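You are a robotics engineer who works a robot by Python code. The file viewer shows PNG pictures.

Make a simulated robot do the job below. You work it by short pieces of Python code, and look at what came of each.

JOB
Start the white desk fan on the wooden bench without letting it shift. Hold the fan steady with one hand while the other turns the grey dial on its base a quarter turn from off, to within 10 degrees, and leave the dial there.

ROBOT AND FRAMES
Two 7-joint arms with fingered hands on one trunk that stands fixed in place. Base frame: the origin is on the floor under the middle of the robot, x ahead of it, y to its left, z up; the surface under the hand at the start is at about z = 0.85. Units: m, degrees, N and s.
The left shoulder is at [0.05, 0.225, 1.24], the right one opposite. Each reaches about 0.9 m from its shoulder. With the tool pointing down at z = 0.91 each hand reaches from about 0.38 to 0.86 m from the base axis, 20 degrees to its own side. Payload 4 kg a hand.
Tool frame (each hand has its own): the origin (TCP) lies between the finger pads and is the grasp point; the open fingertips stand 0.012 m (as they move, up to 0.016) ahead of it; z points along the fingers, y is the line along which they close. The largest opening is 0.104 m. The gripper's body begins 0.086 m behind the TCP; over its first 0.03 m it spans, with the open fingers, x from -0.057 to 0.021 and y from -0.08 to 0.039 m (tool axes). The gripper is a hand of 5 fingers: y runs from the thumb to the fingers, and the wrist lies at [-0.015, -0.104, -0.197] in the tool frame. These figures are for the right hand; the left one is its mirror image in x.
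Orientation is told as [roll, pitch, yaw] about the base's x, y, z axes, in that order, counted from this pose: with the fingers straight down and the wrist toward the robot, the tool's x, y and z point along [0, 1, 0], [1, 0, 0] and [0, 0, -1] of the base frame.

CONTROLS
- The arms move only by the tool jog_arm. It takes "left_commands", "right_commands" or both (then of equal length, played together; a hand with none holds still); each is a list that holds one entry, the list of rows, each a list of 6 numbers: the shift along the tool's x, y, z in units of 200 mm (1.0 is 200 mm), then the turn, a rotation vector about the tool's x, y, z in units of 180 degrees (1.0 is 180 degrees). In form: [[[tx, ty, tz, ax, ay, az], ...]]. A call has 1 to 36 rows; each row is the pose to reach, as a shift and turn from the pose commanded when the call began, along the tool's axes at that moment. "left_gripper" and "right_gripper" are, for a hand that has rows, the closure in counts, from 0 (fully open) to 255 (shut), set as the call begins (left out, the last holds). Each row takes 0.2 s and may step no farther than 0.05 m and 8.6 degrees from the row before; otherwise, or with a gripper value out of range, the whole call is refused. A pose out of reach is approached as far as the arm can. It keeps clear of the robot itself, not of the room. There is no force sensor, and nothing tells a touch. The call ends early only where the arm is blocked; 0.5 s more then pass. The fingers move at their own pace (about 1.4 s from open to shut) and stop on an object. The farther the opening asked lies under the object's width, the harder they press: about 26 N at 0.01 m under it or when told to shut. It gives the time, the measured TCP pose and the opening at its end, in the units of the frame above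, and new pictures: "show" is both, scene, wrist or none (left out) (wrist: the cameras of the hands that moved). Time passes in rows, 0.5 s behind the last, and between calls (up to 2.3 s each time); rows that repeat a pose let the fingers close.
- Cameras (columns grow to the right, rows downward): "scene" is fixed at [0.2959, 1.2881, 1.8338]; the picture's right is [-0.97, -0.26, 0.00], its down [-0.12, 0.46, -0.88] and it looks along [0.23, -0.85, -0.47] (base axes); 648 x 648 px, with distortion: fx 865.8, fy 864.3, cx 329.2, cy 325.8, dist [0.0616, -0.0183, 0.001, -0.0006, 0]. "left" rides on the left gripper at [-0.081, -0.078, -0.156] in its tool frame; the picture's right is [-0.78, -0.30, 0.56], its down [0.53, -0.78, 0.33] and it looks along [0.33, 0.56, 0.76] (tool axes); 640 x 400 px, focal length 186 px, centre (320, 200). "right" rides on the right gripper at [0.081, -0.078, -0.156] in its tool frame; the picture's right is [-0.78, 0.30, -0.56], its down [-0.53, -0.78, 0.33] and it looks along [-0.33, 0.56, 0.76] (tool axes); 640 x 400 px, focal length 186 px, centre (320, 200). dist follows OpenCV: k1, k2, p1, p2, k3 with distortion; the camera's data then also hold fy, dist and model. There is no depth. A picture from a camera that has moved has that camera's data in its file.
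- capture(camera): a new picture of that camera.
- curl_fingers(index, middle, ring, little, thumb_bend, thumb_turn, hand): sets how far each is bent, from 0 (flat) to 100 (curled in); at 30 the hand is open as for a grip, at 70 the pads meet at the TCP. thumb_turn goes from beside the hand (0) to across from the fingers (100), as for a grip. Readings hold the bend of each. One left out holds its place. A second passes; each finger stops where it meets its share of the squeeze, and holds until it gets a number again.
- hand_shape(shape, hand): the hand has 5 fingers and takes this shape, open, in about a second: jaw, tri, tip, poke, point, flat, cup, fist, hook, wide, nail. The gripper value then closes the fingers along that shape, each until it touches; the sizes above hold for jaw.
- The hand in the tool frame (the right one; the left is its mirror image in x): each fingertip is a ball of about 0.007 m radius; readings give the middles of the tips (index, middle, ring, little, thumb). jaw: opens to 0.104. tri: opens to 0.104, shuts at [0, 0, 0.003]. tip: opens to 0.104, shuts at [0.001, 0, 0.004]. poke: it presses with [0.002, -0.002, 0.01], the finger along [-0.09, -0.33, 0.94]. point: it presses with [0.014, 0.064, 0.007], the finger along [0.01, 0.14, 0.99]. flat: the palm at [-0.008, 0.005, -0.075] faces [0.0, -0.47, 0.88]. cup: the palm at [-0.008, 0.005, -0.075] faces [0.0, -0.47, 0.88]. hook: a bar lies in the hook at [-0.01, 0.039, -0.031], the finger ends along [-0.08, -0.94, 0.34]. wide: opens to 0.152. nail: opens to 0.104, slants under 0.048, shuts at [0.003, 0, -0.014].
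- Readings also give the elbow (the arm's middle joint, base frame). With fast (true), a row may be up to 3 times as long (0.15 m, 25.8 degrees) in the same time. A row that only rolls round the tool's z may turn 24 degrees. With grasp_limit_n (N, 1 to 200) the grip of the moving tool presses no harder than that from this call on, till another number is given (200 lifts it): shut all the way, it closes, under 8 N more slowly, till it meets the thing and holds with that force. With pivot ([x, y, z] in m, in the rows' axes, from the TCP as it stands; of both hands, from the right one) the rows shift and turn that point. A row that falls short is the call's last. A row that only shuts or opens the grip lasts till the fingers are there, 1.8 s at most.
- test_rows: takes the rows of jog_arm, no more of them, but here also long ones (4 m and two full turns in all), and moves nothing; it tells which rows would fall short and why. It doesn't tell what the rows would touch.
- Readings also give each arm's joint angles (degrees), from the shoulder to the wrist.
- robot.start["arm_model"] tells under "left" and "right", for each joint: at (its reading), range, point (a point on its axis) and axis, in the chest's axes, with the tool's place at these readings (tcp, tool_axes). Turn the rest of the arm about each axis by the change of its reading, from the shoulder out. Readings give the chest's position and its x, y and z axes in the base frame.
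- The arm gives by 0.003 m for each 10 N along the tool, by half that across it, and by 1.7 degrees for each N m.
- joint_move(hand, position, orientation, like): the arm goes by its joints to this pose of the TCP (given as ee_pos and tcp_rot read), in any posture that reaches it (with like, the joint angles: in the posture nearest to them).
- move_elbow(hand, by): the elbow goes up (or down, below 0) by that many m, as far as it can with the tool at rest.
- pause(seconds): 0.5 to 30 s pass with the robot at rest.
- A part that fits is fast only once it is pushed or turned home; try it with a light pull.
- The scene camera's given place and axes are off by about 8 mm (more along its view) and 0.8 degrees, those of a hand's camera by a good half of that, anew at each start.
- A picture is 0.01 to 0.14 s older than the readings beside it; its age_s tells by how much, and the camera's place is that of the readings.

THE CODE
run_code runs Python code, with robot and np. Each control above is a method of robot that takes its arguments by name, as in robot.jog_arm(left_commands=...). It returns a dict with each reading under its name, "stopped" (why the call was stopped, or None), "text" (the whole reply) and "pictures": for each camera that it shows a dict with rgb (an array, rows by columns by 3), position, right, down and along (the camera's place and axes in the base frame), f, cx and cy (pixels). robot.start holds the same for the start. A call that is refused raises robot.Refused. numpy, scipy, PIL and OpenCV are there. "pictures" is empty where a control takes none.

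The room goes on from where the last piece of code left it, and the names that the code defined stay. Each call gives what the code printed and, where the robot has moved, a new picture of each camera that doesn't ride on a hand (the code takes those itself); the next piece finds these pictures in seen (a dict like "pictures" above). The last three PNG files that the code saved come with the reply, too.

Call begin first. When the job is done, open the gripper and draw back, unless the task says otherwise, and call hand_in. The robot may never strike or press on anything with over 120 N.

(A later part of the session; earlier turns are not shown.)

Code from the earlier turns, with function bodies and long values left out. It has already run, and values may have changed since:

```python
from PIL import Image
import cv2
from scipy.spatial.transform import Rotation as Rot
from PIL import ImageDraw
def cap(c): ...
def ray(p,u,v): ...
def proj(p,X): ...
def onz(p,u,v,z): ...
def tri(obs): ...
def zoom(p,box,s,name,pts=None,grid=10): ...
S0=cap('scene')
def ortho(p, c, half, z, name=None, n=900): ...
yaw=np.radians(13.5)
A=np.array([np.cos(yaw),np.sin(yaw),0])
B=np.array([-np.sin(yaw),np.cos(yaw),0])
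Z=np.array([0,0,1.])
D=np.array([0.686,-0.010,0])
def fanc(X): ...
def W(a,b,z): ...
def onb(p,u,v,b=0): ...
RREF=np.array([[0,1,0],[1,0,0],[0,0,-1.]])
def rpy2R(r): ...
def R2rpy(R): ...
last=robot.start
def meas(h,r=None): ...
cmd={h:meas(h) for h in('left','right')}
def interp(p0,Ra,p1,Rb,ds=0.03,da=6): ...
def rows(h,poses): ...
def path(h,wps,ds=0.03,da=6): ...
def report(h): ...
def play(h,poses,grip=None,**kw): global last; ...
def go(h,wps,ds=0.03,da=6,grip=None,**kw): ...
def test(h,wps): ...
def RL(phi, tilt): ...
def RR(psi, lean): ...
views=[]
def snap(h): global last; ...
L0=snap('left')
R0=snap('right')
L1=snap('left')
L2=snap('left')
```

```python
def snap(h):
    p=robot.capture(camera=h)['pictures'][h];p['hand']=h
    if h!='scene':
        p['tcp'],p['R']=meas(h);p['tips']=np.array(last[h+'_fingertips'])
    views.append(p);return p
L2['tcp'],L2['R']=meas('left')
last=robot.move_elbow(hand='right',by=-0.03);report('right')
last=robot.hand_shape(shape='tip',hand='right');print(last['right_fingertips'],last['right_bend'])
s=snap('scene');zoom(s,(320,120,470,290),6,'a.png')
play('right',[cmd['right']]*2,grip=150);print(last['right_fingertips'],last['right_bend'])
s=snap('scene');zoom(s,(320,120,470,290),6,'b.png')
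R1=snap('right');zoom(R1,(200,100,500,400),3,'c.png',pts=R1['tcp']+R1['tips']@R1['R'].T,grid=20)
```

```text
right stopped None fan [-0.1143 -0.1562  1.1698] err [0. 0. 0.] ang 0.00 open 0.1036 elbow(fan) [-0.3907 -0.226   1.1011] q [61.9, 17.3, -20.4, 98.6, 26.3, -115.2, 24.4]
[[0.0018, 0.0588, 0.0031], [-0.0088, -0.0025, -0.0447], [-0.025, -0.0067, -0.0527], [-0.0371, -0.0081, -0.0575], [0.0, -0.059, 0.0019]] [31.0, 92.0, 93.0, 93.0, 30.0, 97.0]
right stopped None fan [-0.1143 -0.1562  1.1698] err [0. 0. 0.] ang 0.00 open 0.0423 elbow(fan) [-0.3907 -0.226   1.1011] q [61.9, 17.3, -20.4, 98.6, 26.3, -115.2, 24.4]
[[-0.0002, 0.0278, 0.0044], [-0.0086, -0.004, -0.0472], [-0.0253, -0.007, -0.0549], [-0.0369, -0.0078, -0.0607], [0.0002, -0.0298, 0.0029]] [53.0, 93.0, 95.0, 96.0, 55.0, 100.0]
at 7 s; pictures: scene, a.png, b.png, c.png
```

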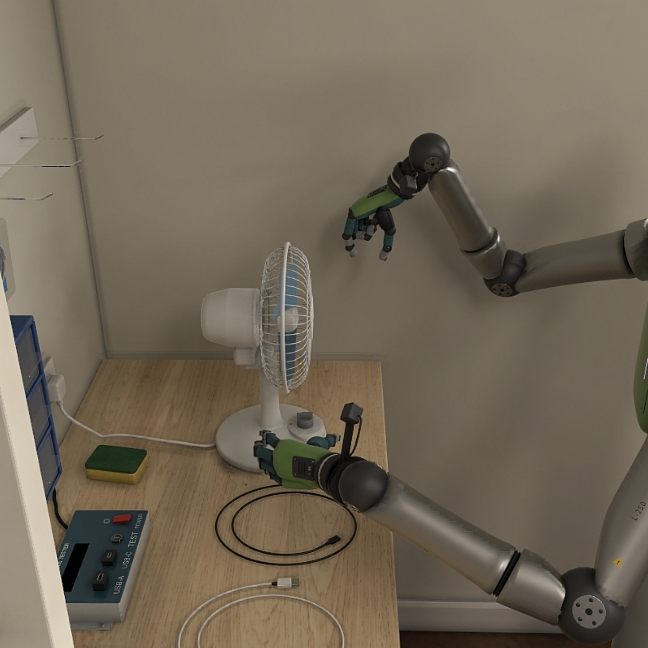

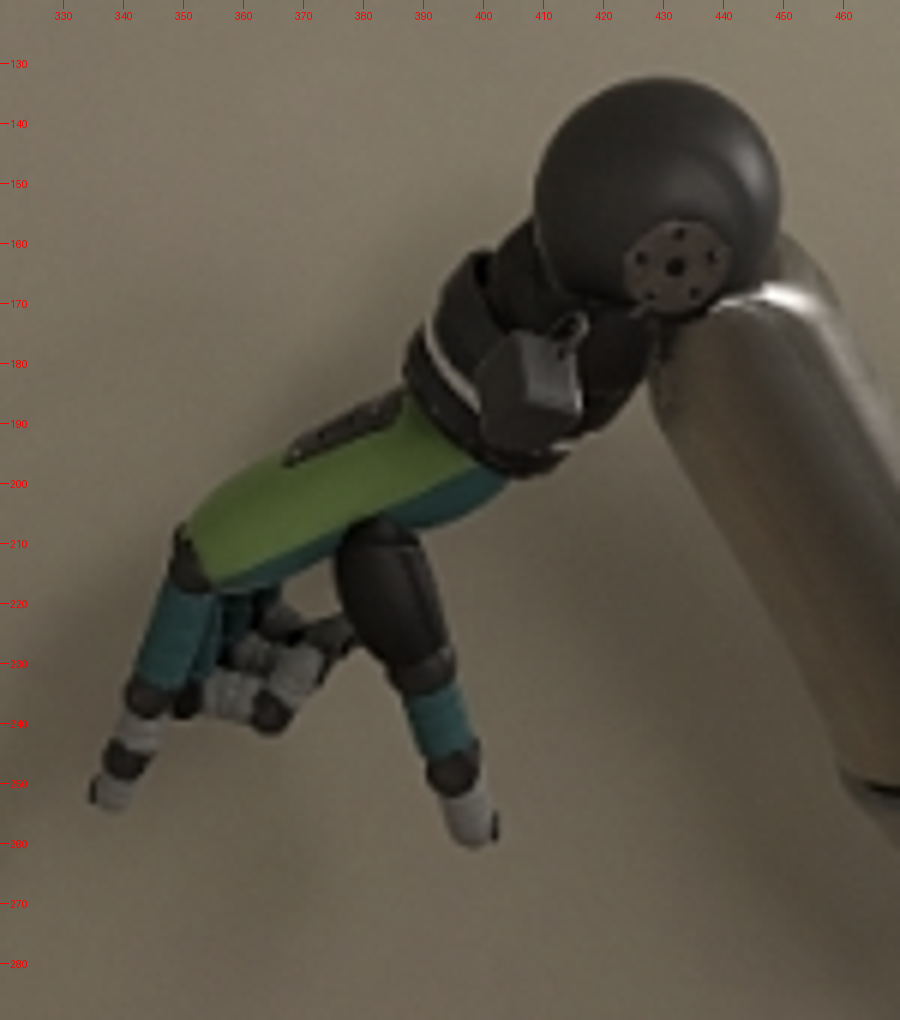

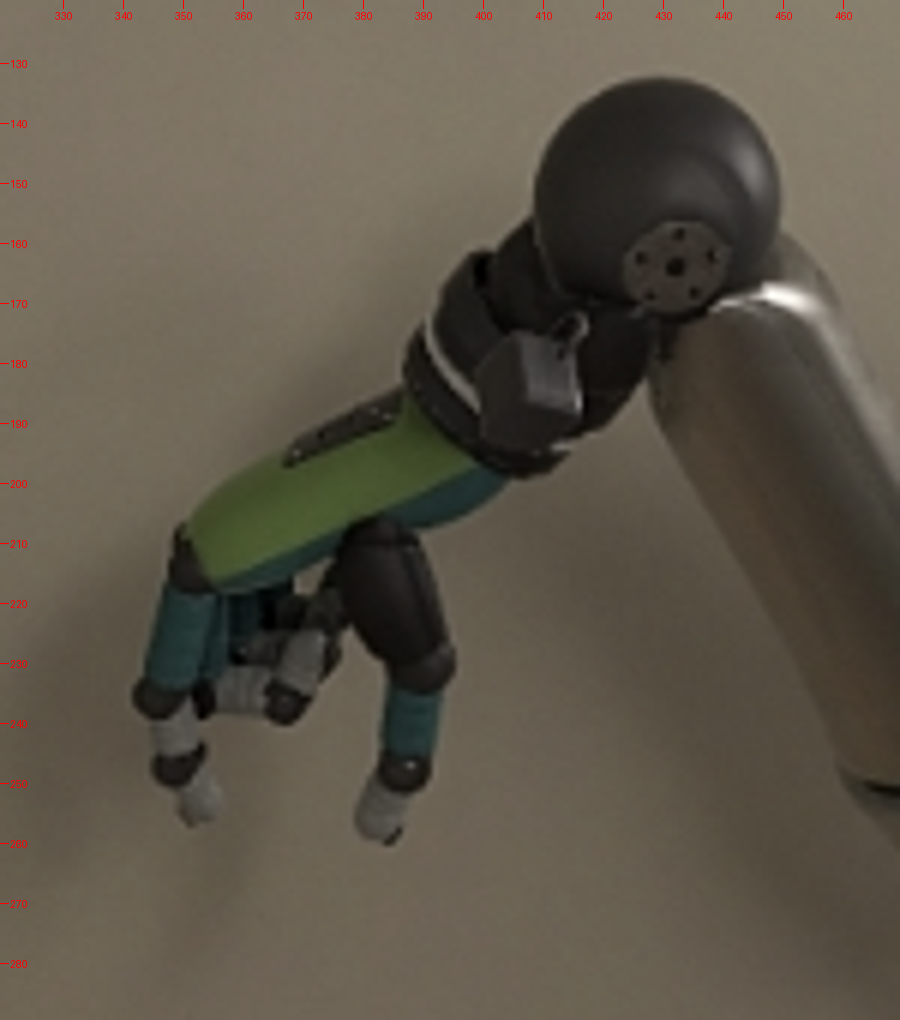

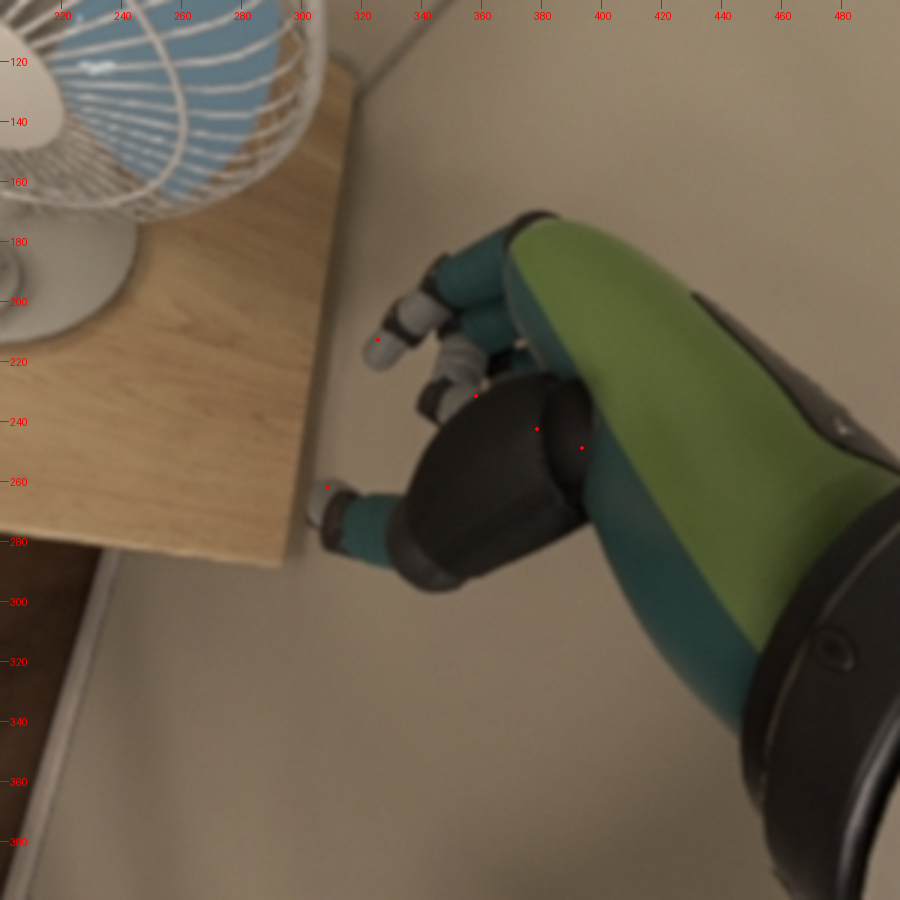

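```python
ps=path('right',[(W(-0.11,-0.09,1.06),RR(72,25)),(W(-0.10,-0.05,0.98),RR(65,50))],ds=0.02,da=5)
for i in range(0,len(ps),3):
    ok=play('right',ps[i:i+3])
    snap('right')
    if not ok or fanc(last['right_elbow'])[1]<-0.24: print('halt');break
R2=views[-1]
Image.fromarray(R2['rgb']).resize((1280,800),Image.BICUBIC).save('a.png')
L3=snap('left')
Image.fromarray(L3['rgb']).resize((1280,800),Image.BICUBIC).save('b.png')
```

```text
right stopped None fan [-0.1128 -0.1283  1.1224] err [-0.0002 -0.0005 -0.0003] ang 0.19 open 0.0432 elbow(fan) [-0.421  -0.2363  1.0616] q [54.2, 20.0, -21.3, 102.8, 32.5, -106.7, 35.9]
right stopped None fan [-0.1094 -0.1011  1.0742] err [ 0.0015 -0.0013 -0.0015] ang 0.31 open 0.0432 elbow(fan) [-0.4534 -0.2171  1.0101] q [43.8, 17.7, -17.3, 105.9, 32.4, -97.9, 40.7]
right stopped None fan [-0.1067 -0.0771  1.0343] err [ 0.0001 -0.0005  0.001 ] ang 0.27 open 0.0432 elbow(fan) [-0.4912 -0.1948  0.969 ] q [33.7, 14.9, -13.4, 107.5, 32.3, -86.9, 43.9]
right stopped None fan [-0.1023 -0.058   0.9932] err [-0.0003 -0.0015 -0.0001] ang 0.18 open 0.0432 elbow(fan) [-0.5338 -0.1715  0.9355] q [23.8, 13.0, -11.5, 107.4, 33.6, -72.2, 47.3]
right stopped None fan [-0.1022 -0.0494  0.98  ] err [-0.0022  0.0001  0.    ] ang 0.20 open 0.0432 elbow(fan) [-0.55   -0.1616  0.926 ] q [20.5, 11.5, -10.4, 106.7, 34.0, -67.3, 47.2]
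at 12 s; pictures: scene, a.png, b.png
```

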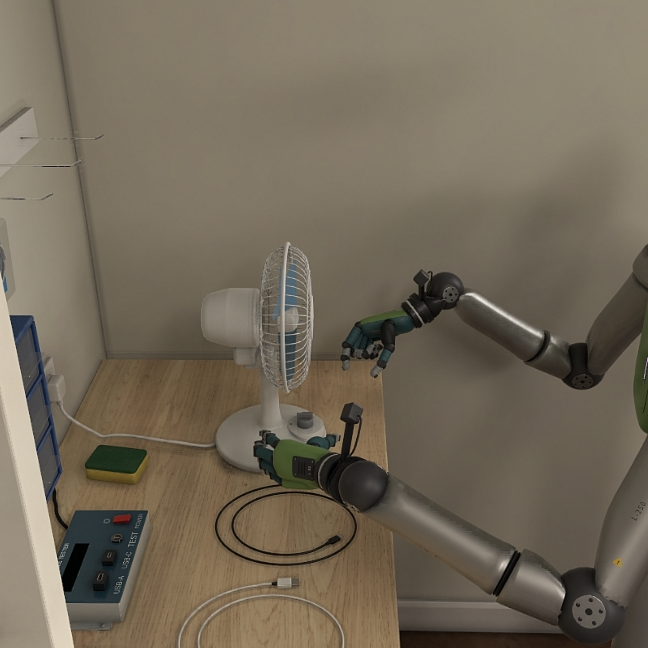

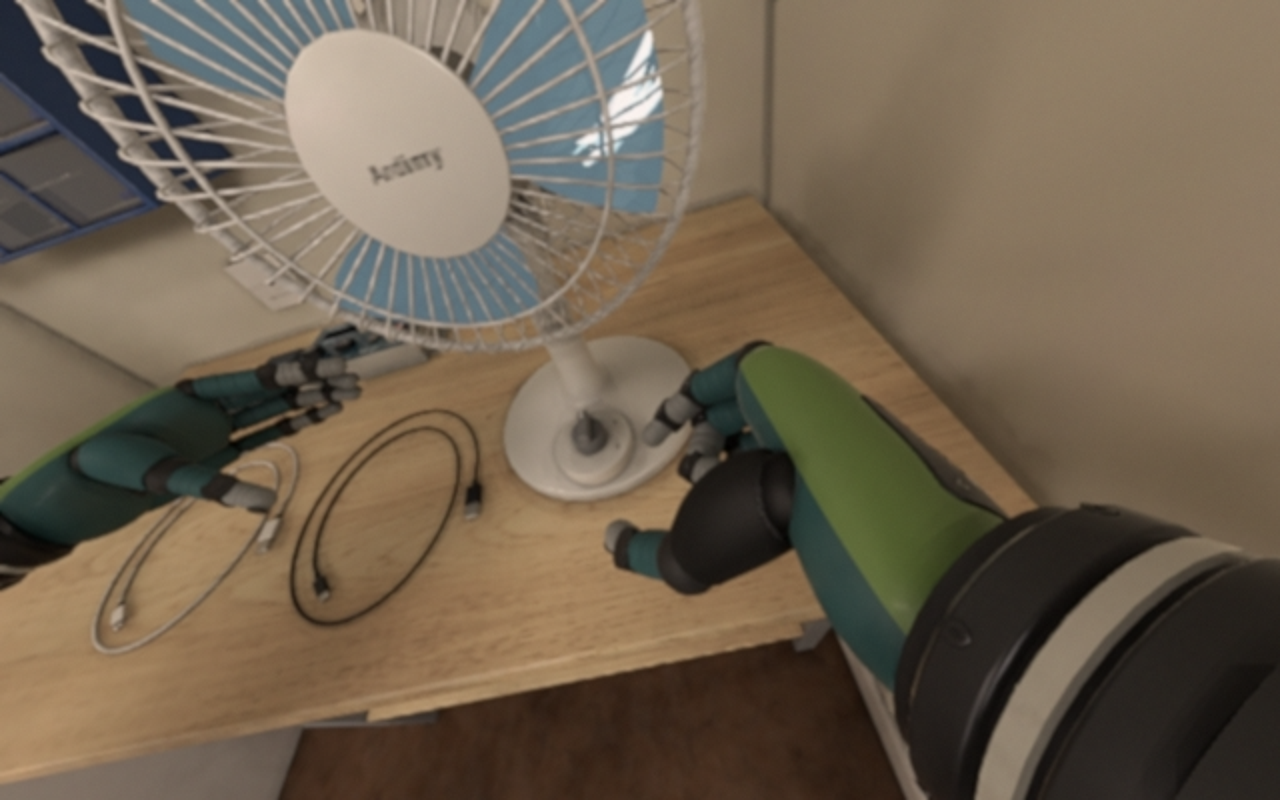

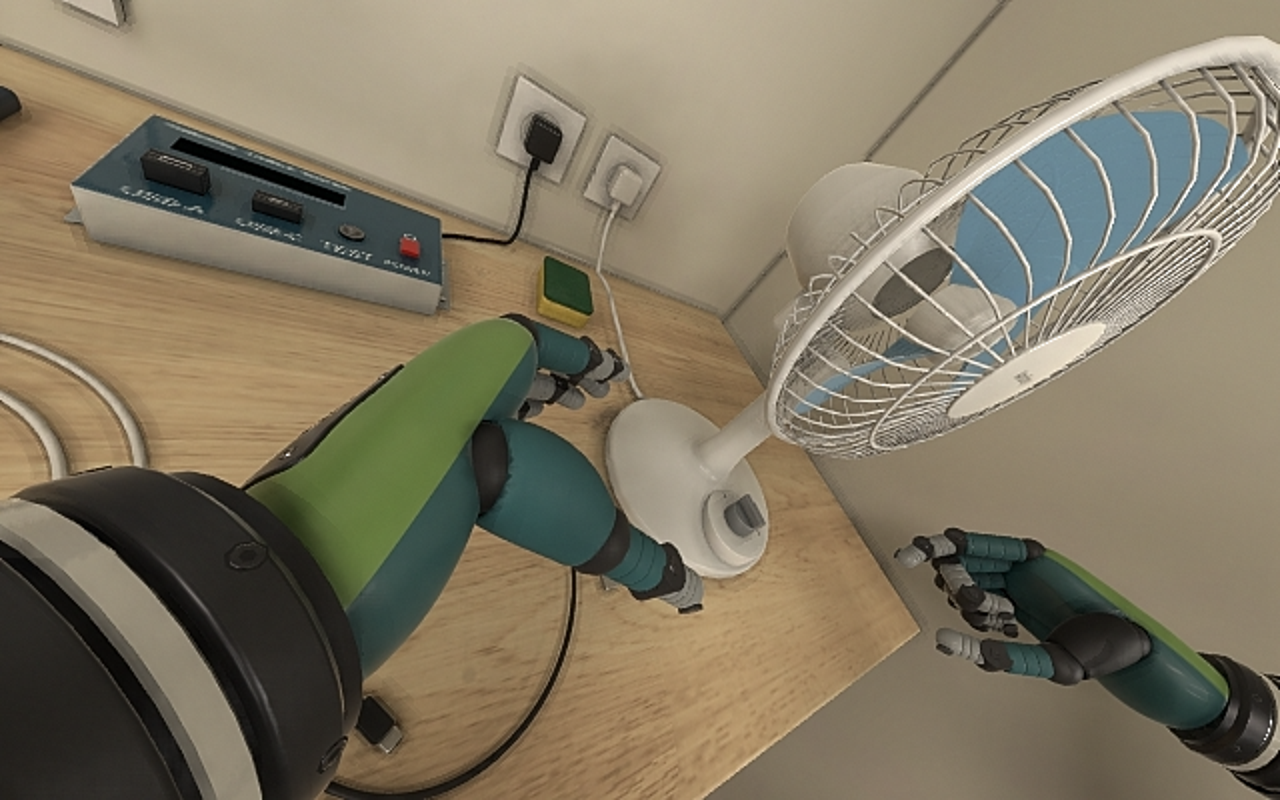

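```python
wps=[(W(-0.01,0.17,0.92),RL(0,60)),(W(0.0,0.15,0.895),RL(0,88))]
test('left',wps)
go('left',wps[:1]);L4=snap('left')
go('left',wps[1:]);L5=snap('left')
for p,n in((L4,'a.png'),(L5,'b.png')):
    u,v=proj(p,W(0,0,0.91))[0].astype(int);print(u,v)
    zoom(p,(u-65,v-55,u+65,v+55),8,n)
Image.fromarray(L5['rgb']).resize((1280,800),Image.BICUBIC).save('c.png')
```

```text
every row is in reach
left fingertips at the last pose, as now bent (base frame): [[0.709, 0.143, 0.892], [0.706, 0.16, 0.89], [0.703, 0.177, 0.894], [0.697, 0.191, 0.912], [0.594, 0.122, 0.893]]
left stopped None fan [-0.0098  0.1697  0.9206] err [ 0.0003 -0.0003  0.0006] ang 0.52 open 0.1034 elbow(fan) [-0.3473  0.4982  0.9898] q [33.0, 30.2, -31.2, 96.1, 33.0, -63.5, 56.3]
left stopped None fan [-0.0002  0.1488  0.8942] err [ 0.0001 -0.0013 -0.0008] ang 0.36 open 0.1034 elbow(fan) [-0.2988  0.4258  1.0152] q [45.7, 21.1, -46.5, 85.8, 16.8, -81.9, 54.8]
456 186
479 133
at 15 s; pictures: scene, a.png, b.png, c.png
```

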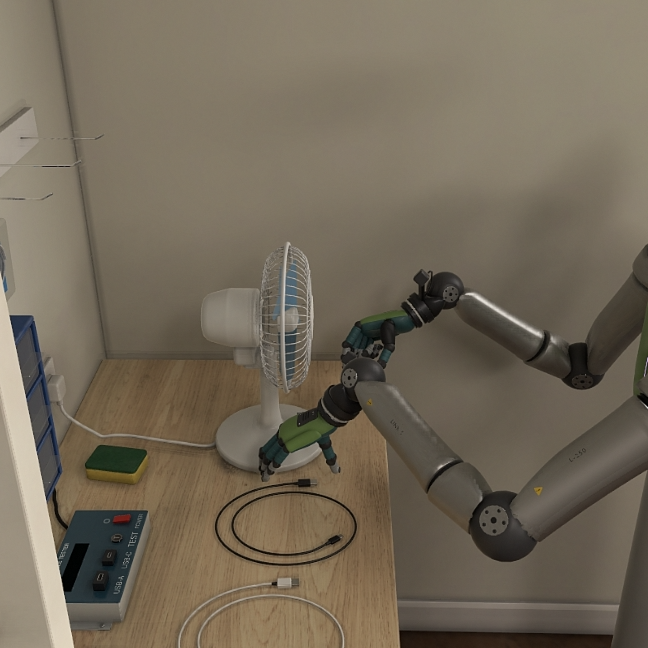

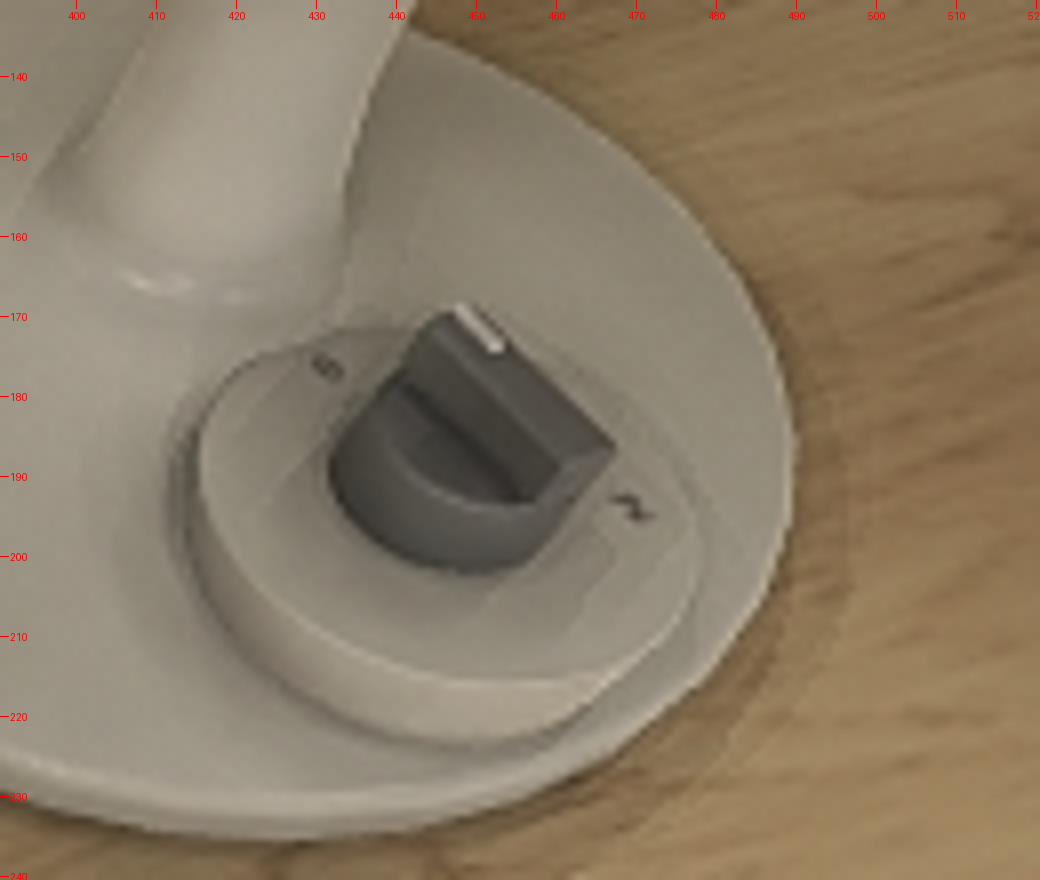

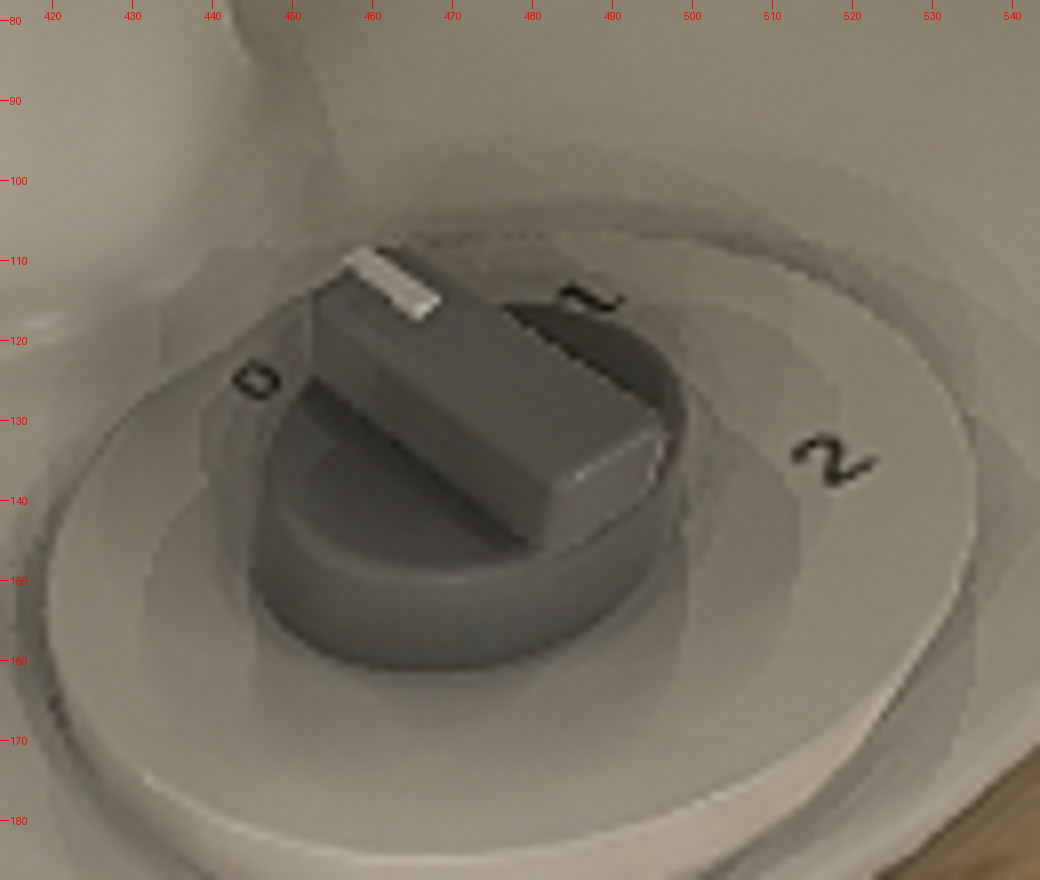

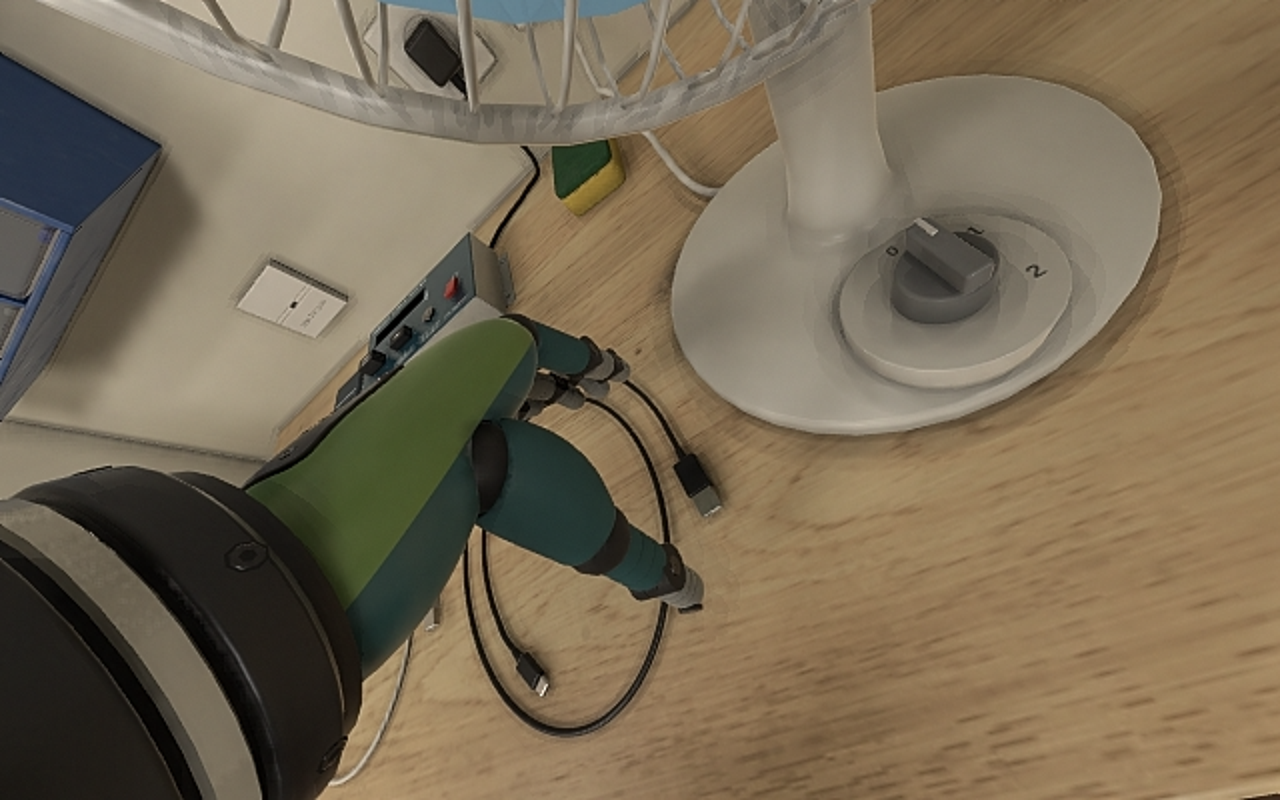

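```python
from scipy.optimize import least_squares
S0['hand']='scene';L1['hand']='left'
corr={h:np.zeros(6) for h in('left','right','scene')}
def fix(p,c=None):
    c=corr[p['hand']] if c is None else c
    M=np.stack([p['right'],p['down'],p['along']],1)
    U,_,Vt=np.linalg.svd(M);M=U@Vt
    q=dict(p);q['position']=p['position']+M@c[:3]
    M=M@Rot.from_rotvec(c[3:]).as_matrix()
    q['right'],q['down'],q['along']=M.T
    return q
def pj(p,X):
    X=np.atleast_2d(X)-p['position']
    zc=X@p['along'];x=X@p['right']/zc;y=X@p['down']/zc
    if 'dist' in p:
        k1,k2,p1,p2,k3=p['dist'];r2=x*x+y*y;g=1+k1*r2+k2*r2*r2
        x,y=x*g+2*p1*x*y+p2*(r2+2*x*x),y*g+p1*(r2+2*y*y)+2*p2*x*y
    return np.stack([p['f']*x+p['cx'],p.get('fy',p['f'])*y+p['cy']],1)
def patch(p,X,half,res):
    g=np.arange(-round(half/res),round(half/res)+1)*res
    xx,yy=np.meshgrid(g,g)
    P=np.stack([X[0]+xx.ravel(),X[1]+yy.ravel(),np.full(xx.size,X[2])],1)
    uv=pj(p,P).reshape(len(g),len(g),2).astype(np.float32)
    gray=cv2.cvtColor(p['rgb'],cv2.COLOR_RGB2GRAY).astype(np.float32)
    im=cv2.remap(gray,uv[...,0],uv[...,1],cv2.INTER_CUBIC,borderMode=cv2.BORDER_REPLICATE)
    return cv2.GaussianBlur(im,(0,0),1.2)
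def match(pr,pv,X,half,res,srch):
    T=patch(pr,X,half,res);I=patch(pv,X,half+srch,res)
    m=cv2.matchTemplate(I,T,cv2.TM_CCOEFF_NORMED)
    _,mx,_,(i,j)=cv2.minMaxLoc(m)
    if i in(0,m.shape[1]-1) or j in(0,m.shape[0]-1): return None
    dx=(m[j,i-1]-m[j,i+1])/(2*(m[j,i-1]-2*mx+m[j,i+1]));dy=(m[j-1,i]-m[j+1,i])/(2*(m[j-1,i]-2*mx+m[j+1,i]))
    c=(m.shape[0]-1)/2
    return mx,pj(pv,X+np.array([(i+dx-c)*res,(j+dy-c)*res,0]))[0]
Rv=[v for v in views if v['hand']=='right']
VS=[L0,L1,L2,L4,L5,R0]+Rv[2:]+[S0]
names=['L0','L1','L2','L4','L5','R0']+['R%d'%i for i in range(2,len(Rv))]+['S0']
feats=[('usbA',L5,(349,241),0.857,0.022),('usbC',L5,(267,338),0.855,0.018),('knot',L5,(319.3,175.7),0.85,0.012),
       ('two',L5,(517.7,134.7),0.90,0.006),('zero',L5,(445.6,125),0.90,0.005),('ptr',L5,(462.6,112.8),0.924,0.006),
       ('corner',L1,(556.5,266),0.85,0.025),('wusb',L1,(235,286),0.857,0.022),('rearcorner',L2,(361,158.5),0.85,0.04),('red',L2,(204.5,123),0.91,0.02)]
FX=[onz(f[1],*f[2],f[3]) for f in feats]
def tiles(FX,ids,name,h=14,s=4):
    w=2*h*s
    out=Image.new('RGB',(w*len(VS),w*len(ids)))
    for a,k in enumerate(ids):
        for b,p in enumerate(VS):
            u,v=pj(fix(p),FX[k])[0]
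            M=np.array([[1/s,0,u-h+0.5/s],[0,1/s,v-h+0.5/s]])
            t=cv2.warpAffine(p['rgb'],M,(w,w),flags=cv2.INTER_CUBIC|cv2.WARP_INVERSE_MAP)
            t=Image.fromarray(t);d=ImageDraw.Draw(t);d.ellipse([w/2-2,w/2-2,w/2+1,w/2+1],fill='red');d.text((2,2),names[b]+' '+feats[k][0],fill='yellow')
            out.paste(t,(b*w,a*w))
    out.save(name)
tiles(FX,range(len(feats)),'a.png')
print(names)
```

```text
['L0', 'L1', 'L2', 'L4', 'L5', 'R0', 'R2', 'R3', 'R4', 'R5', 'R6', 'S0']
at 15 s; pictures: a.png
```

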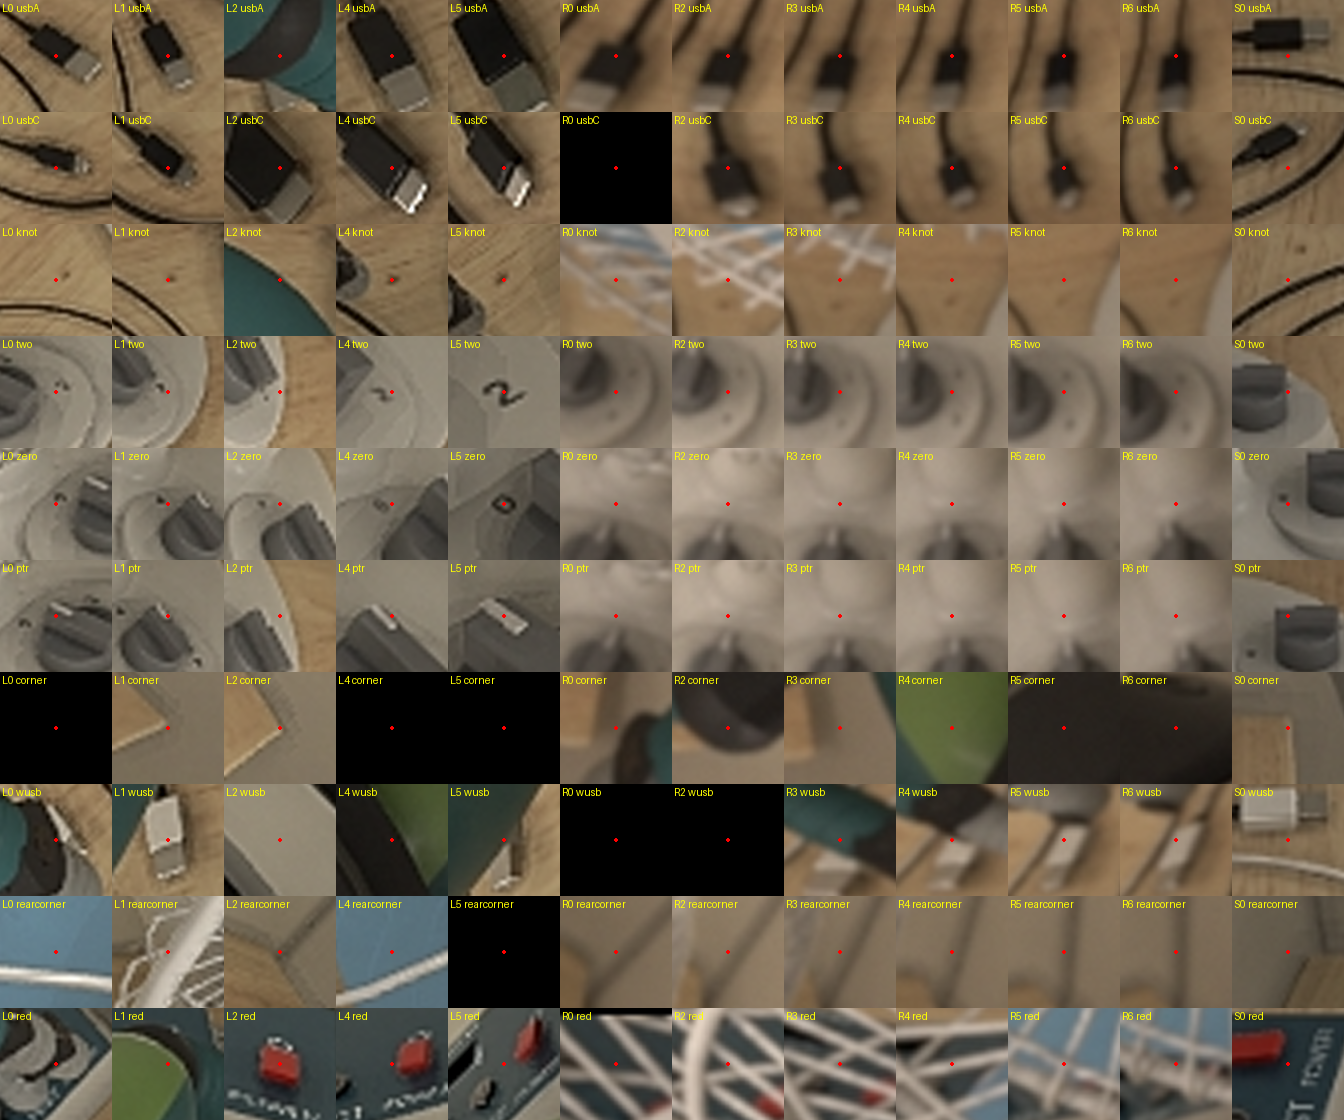

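```python
man={0:dict(L0=(76,59),L1=(176,61),L4=(398,70),L5=(516,75),R0=(598,87),R2=(716,86),R3=(831,87),R4=(949,84),R5=(1059,83),R6=(1173,83),S0=(1302,32)),
2:dict(L0=(66,274),L1=(171,276),L4=(394,278),L5=(504,279),R3=(837,301),R4=(950,301),R5=(1060,301),R6=(1172,300),S0=(1300,249)),
3:dict(L0=(61,386),L1=(162,388),L2=(268,394),L4=(381,396),L5=(504,392),R0=(609,412),R2=(722,411),R3=(836,410),R4=(948,412),R5=(1062,413),R6=(1175,414)),
4:dict(L0=(61,498),L1=(163,501),L2=(262,503),L4=(382,504),L5=(504,504),S0=(1284,498)),
5:dict(L0=(62,608),L1=(163,611),L4=(387,617),L5=(504,616),R0=(616,641),R2=(728,641),R3=(842,643),R4=(955,644),R5=(1070,646),R6=(1186,648)),
6:dict(L1=(166,724),L2=(281,731),R3=(811,753),S0=(1291,716)),
9:dict(L2=(280,1060),L4=(416,1054),L5=(530,1040),R2=(771,1106),R3=(875,1099),S0=(1260,1043))}
obs=[]
for k,d in man.items():
    for n,(x,y) in d.items():
        b=names.index(n);uv=pj(fix(VS[b],np.zeros(6)),FX[k])[0]+np.array([x-56-112*b,y-56-112*k])/4
        obs.append((VS[b],k,uv,1.0 if k!=9 else 0.5))
def tipsW(p): return p['tcp']+p['tips']@p['R'].T
known=[(R1,tipsW(R1)[0],(325.7,217.3),0.7),(R1,tipsW(R1)[4],(308.7,265.5),0.7),
       (L3,tipsW(Rv[-1])[0],(454.5,278),0.6),(L3,tipsW(Rv[-1])[4],(474.5,320.5),0.6),
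       (Rv[-1],tipsW(L3)[4],(130,248),0.5),(Rv[-1],tipsW(L3)[0],(168,183.5),0.5)]
ks=sorted(man)
H=['left','right','scene']
def resid(x):
    c={h:x[6*i:6*i+6] for i,h in enumerate(H)}
    P={k:x[18+3*i:21+3*i] for i,k in enumerate(ks)}
    r=[]
    for p,k,uv,w in obs: r+=list(w*(pj(fix(p,c[p['hand']]),P[k])[0]-uv))
    for p,X,uv,w in known: r+=list(w*(pj(fix(p,c[p['hand']]),X)[0]-uv))
    for h in H:
        s=1 if h=='scene' else 0.55
        r+=list(0.5*c[h][:3]/(0.008*s))+list(0.5*c[h][3:]/(np.radians(0.8)*s))
    return np.array(r)
x0=np.r_[np.zeros(18),np.concatenate([FX[k] for k in ks])]
sol=least_squares(resid,x0,loss='soft_l1',x_scale=0.01)
for i,h in enumerate(H):
    corr[h]=sol.x[6*i:6*i+6];print(h,corr[h][:3],np.degrees(corr[h][3:]))
P={k:sol.x[18+3*i:21+3*i] for i,k in enumerate(ks)}
for k in ks: print(feats[k][0],P[k],fanc(P[k]))
r=resid(sol.x);print('rms',np.sqrt(np.mean(r[:2*len(obs)]**2)),r[2*len(obs):2*len(obs)+12])
ortho(fix(L5),(0.686,-0.01),0.045,P[4][2],'a.png');ortho(fix(L5),(0.686,-0.01),0.045,P[5][2],'b.png')
```

```text
left [0.0017 0.0037 0.0054] [-0.406  -0.1954  0.5052]
right [-0.0004 -0.0025 -0.0024] [0.4847 0.1203 0.2142]
scene [ 0.0003 -0.0032  0.0004] [-0.5887  0.0547 -0.1349]
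usbA [0.6406 0.1204 0.856 ] [-0.0137  0.1374  0.856 ]
knot [0.7513 0.1513 0.8507] [0.1012 0.1416 0.8507]
two [ 0.6788 -0.0275  0.8912] [-0.0111 -0.0153  0.8912]
zero [0.7122 0.0034 0.8892] [0.0286 0.007  0.8892]
ptr [ 0.6977 -0.003   0.9127] [0.013  0.0041 0.9127]
corner [ 0.6092 -0.3328  0.8473] [-0.1501 -0.296   0.8473]
red [0.8878 0.3318 0.8971] [0.276  0.2852 0.8971]
rms 0.5328386630017308 [-0.2966 -0.6018  0.4054 -0.056  -0.6393  0.7598  0.1171 -0.1735  0.0856
  0.767  -0.1181 -0.1439]
at 15 s; pictures: a.png, b.png
```

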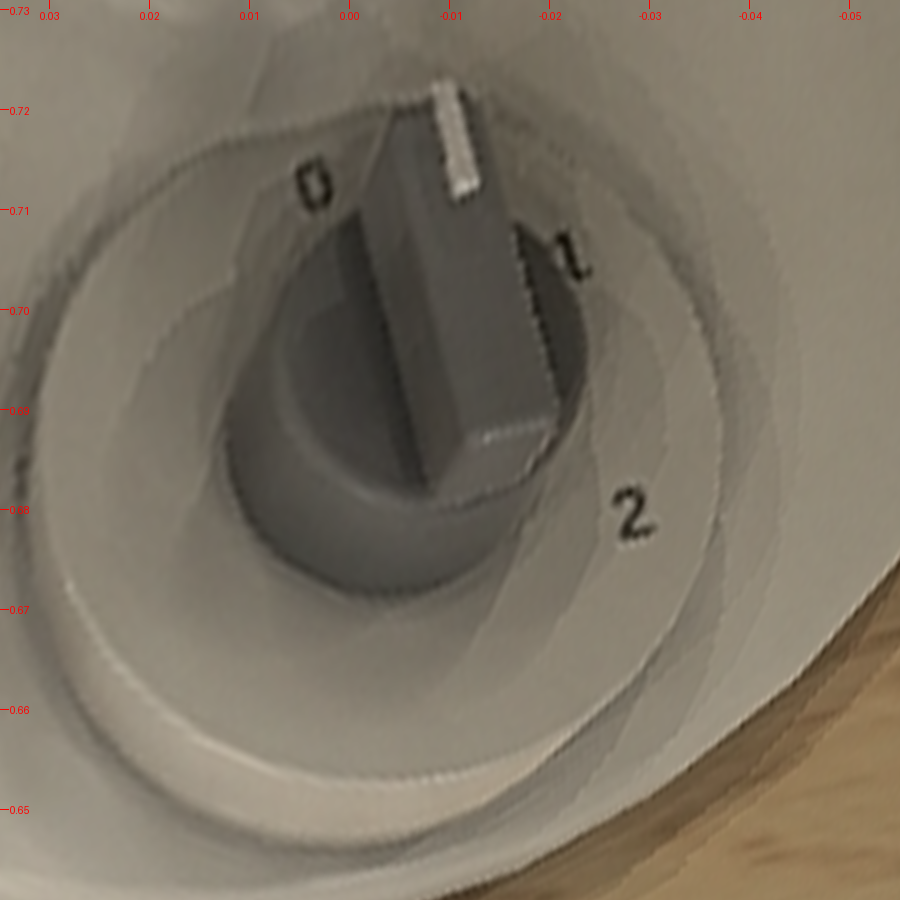

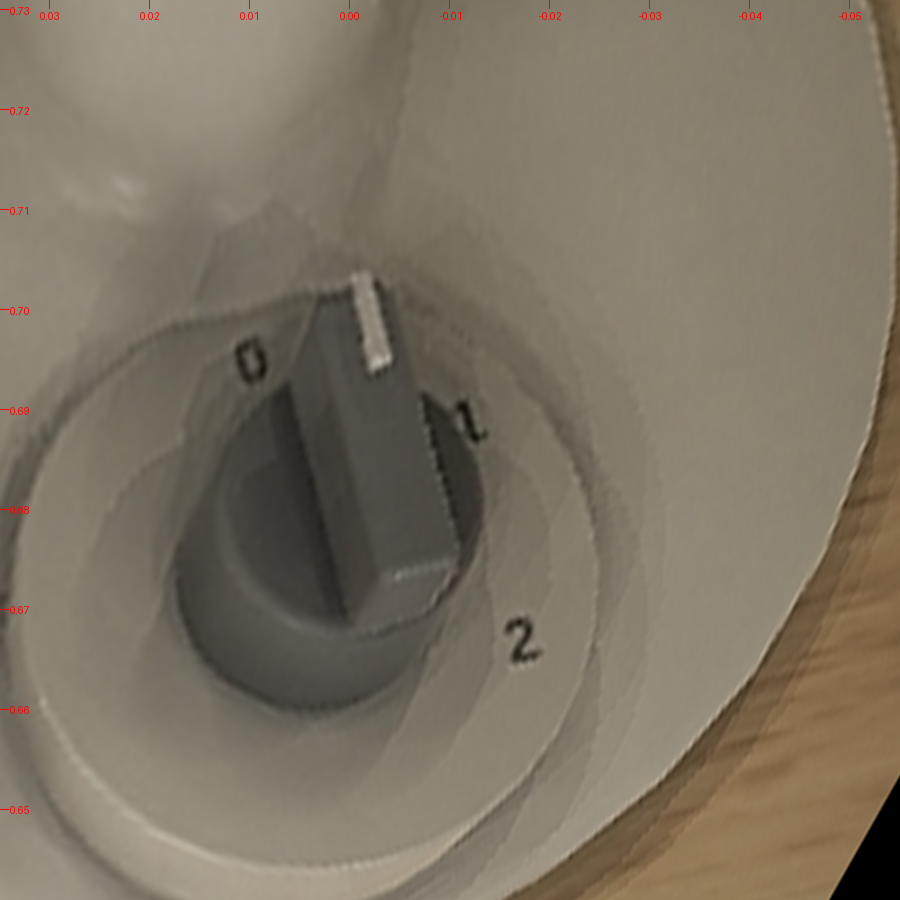

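```python
yaw=np.radians(11.8)
A=np.array([np.cos(yaw),np.sin(yaw),0]);B=np.array([-np.sin(yaw),np.cos(yaw),0])
D=np.array([0.6875,-0.0037,0])
def circ(a,b,z,r,n=40): return np.array([W(a+r*np.cos(t),b+r*np.sin(t),z) for t in np.linspace(0,2*np.pi,n,endpoint=False)])
def vcirc(a,z,r,n=60): return np.array([W(a,r*np.cos(t),z+r*np.sin(t)) for t in np.linspace(0,2*np.pi,n,endpoint=False)])
def bar(ang):
    t=np.radians(-ang);u=np.array([np.cos(t),np.sin(t)]);v=np.array([-u[1],u[0]])
    pts=[s*u+k*0.0045*v for s in np.linspace(-.0145,.0145,8) for k in(-1,1)]+[0.0145*u,0.01*u]
    return np.array([W(*q,0.9127) for q in pts])
NA=0.064;NB=0
def model(ang=0):
    return np.vstack([circ(0,0,0.890,0.0152,24),circ(0,0,0.902,0.0152,24),circ(0,0,0.890,0.034),bar(ang),circ(NA,NB,0.93,0.017,20),circ(NA,NB,0.96,0.017,20),circ(NA,NB,0.862,0.105,60),vcirc(0.028,1.112,0.131)])
zoom(fix(L5),(320,0,600,230),4,'a.png',pts=model(),grid=20)
zoom(fix(L2),(280,140,460,310),6,'b.png',pts=model(),grid=20)
zoom(fix(Rv[-1]),(220,110,380,270),6,'c.png',pts=model(),grid=20)
```

```text
at 15 s; pictures: a.png, b.png, c.png
```

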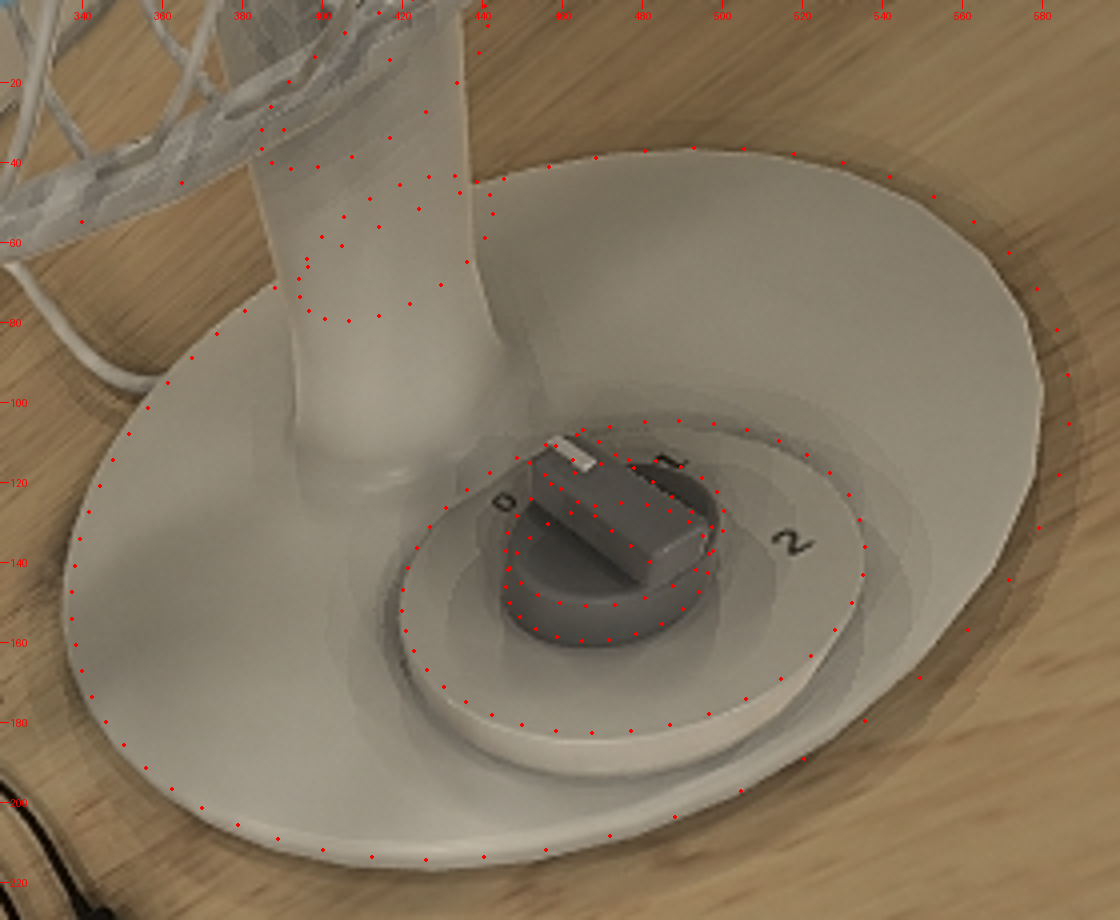

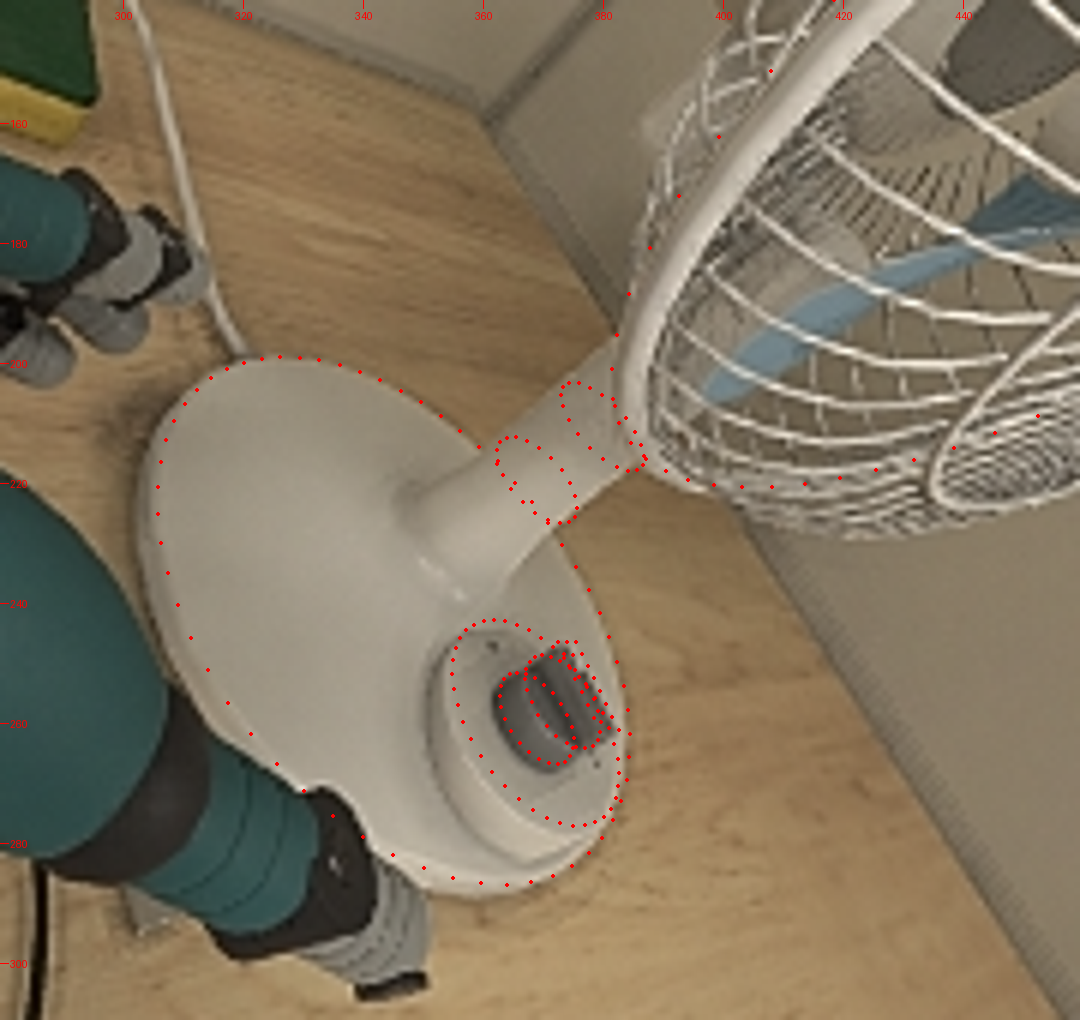

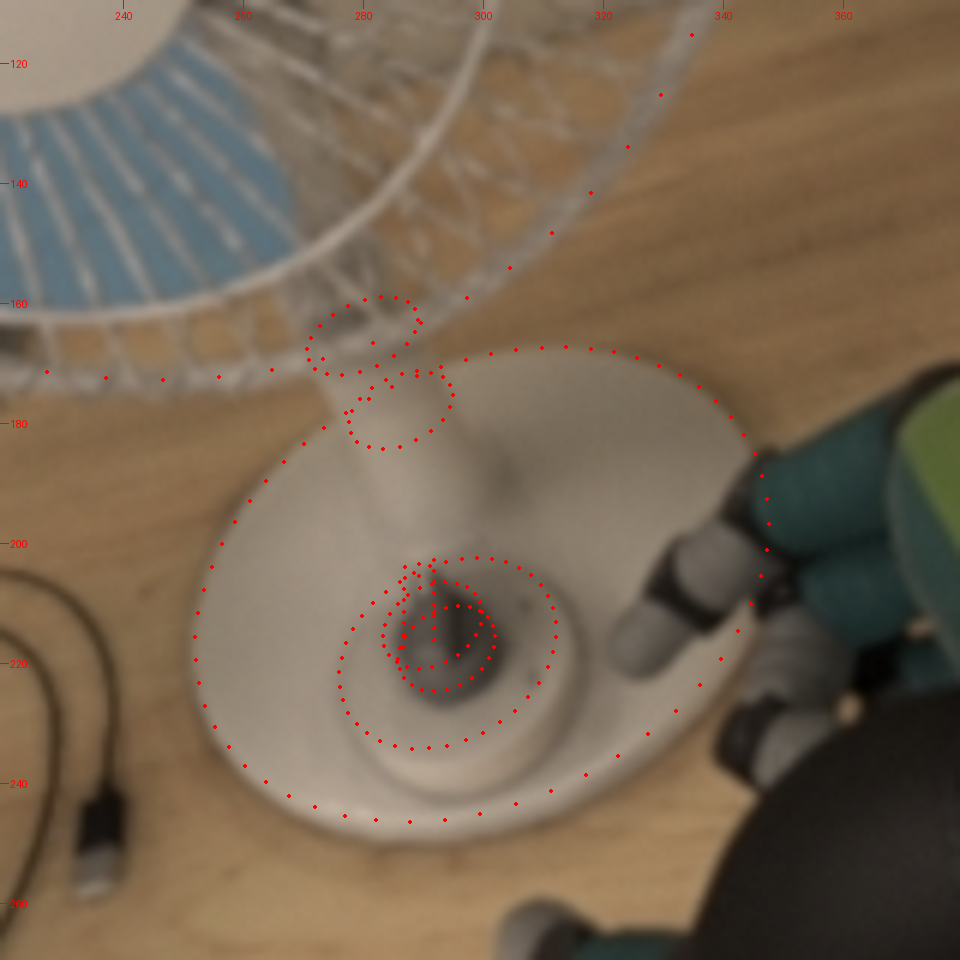

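```python
NA,NB=0.0665,0.002
RLg=RL(10,4);Ng=W(NA,NB,0.954)
pre=Ng-0.10*RLg[:,2]
wps=[(W(0.0,0.18,0.94),RL(0,55)),(W(0.04,0.16,0.965),RL(3,15)),(pre,RLg)]
test('left',wps+[(Ng,RLg)])
go('left',wps[:2])
last=robot.hand_shape(shape='tri',hand='left');print(last['left_fingertips'])
go('left',wps[2:],grip=70)
L6=snap('left');Rr=snap('right');s=snap('scene')
zoom(fix(L6),(200,60,560,360),3,'a.png',pts=np.vstack([model(),tipsW(L6)]),grid=20)
zoom(fix(Rr),(100,110,380,290),4,'b.png',pts=np.vstack([model(),tipsW(L6)]),grid=20)
zoom(fix(s),(190,330,400,500),5,'c.png',pts=tipsW(L6),grid=20)
```

```text
every row is in reach
left fingertips at the last pose, as now bent (base frame): [[0.811, 0.01, 0.96], [0.812, 0.01, 0.942], [0.813, 0.015, 0.926], [0.809, 0.035, 0.912], [0.694, 0.007, 0.953]]
left stopped None fan [0.0415 0.1593 0.9631] err [ 0.0017 -0.0004 -0.0019] ang 0.37 open 0.1034 elbow(fan) [-0.3709  0.4463  0.969 ] q [30.8, 22.5, -13.5, 71.1, 89.6, -43.3, 16.3]
[[-0.0093, 0.0581, 0.0034], [0.0092, 0.0591, 0.0036], [0.0245, -0.0071, -0.0531], [0.0365, -0.0101, -0.0571], [0.0002, -0.0591, 0.002]]
left stopped None fan [0.0845 0.0971 0.9622] err [ 0.0013 -0.003   0.0012] ang 0.30 open 0.0722 elbow(fan) [-0.3072  0.3558  1.0186] q [46.8, 9.7, -7.7, 36.9, 103.5, -54.2, -8.5]
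at 20 s; pictures: scene, a.png, b.png, c.png
```

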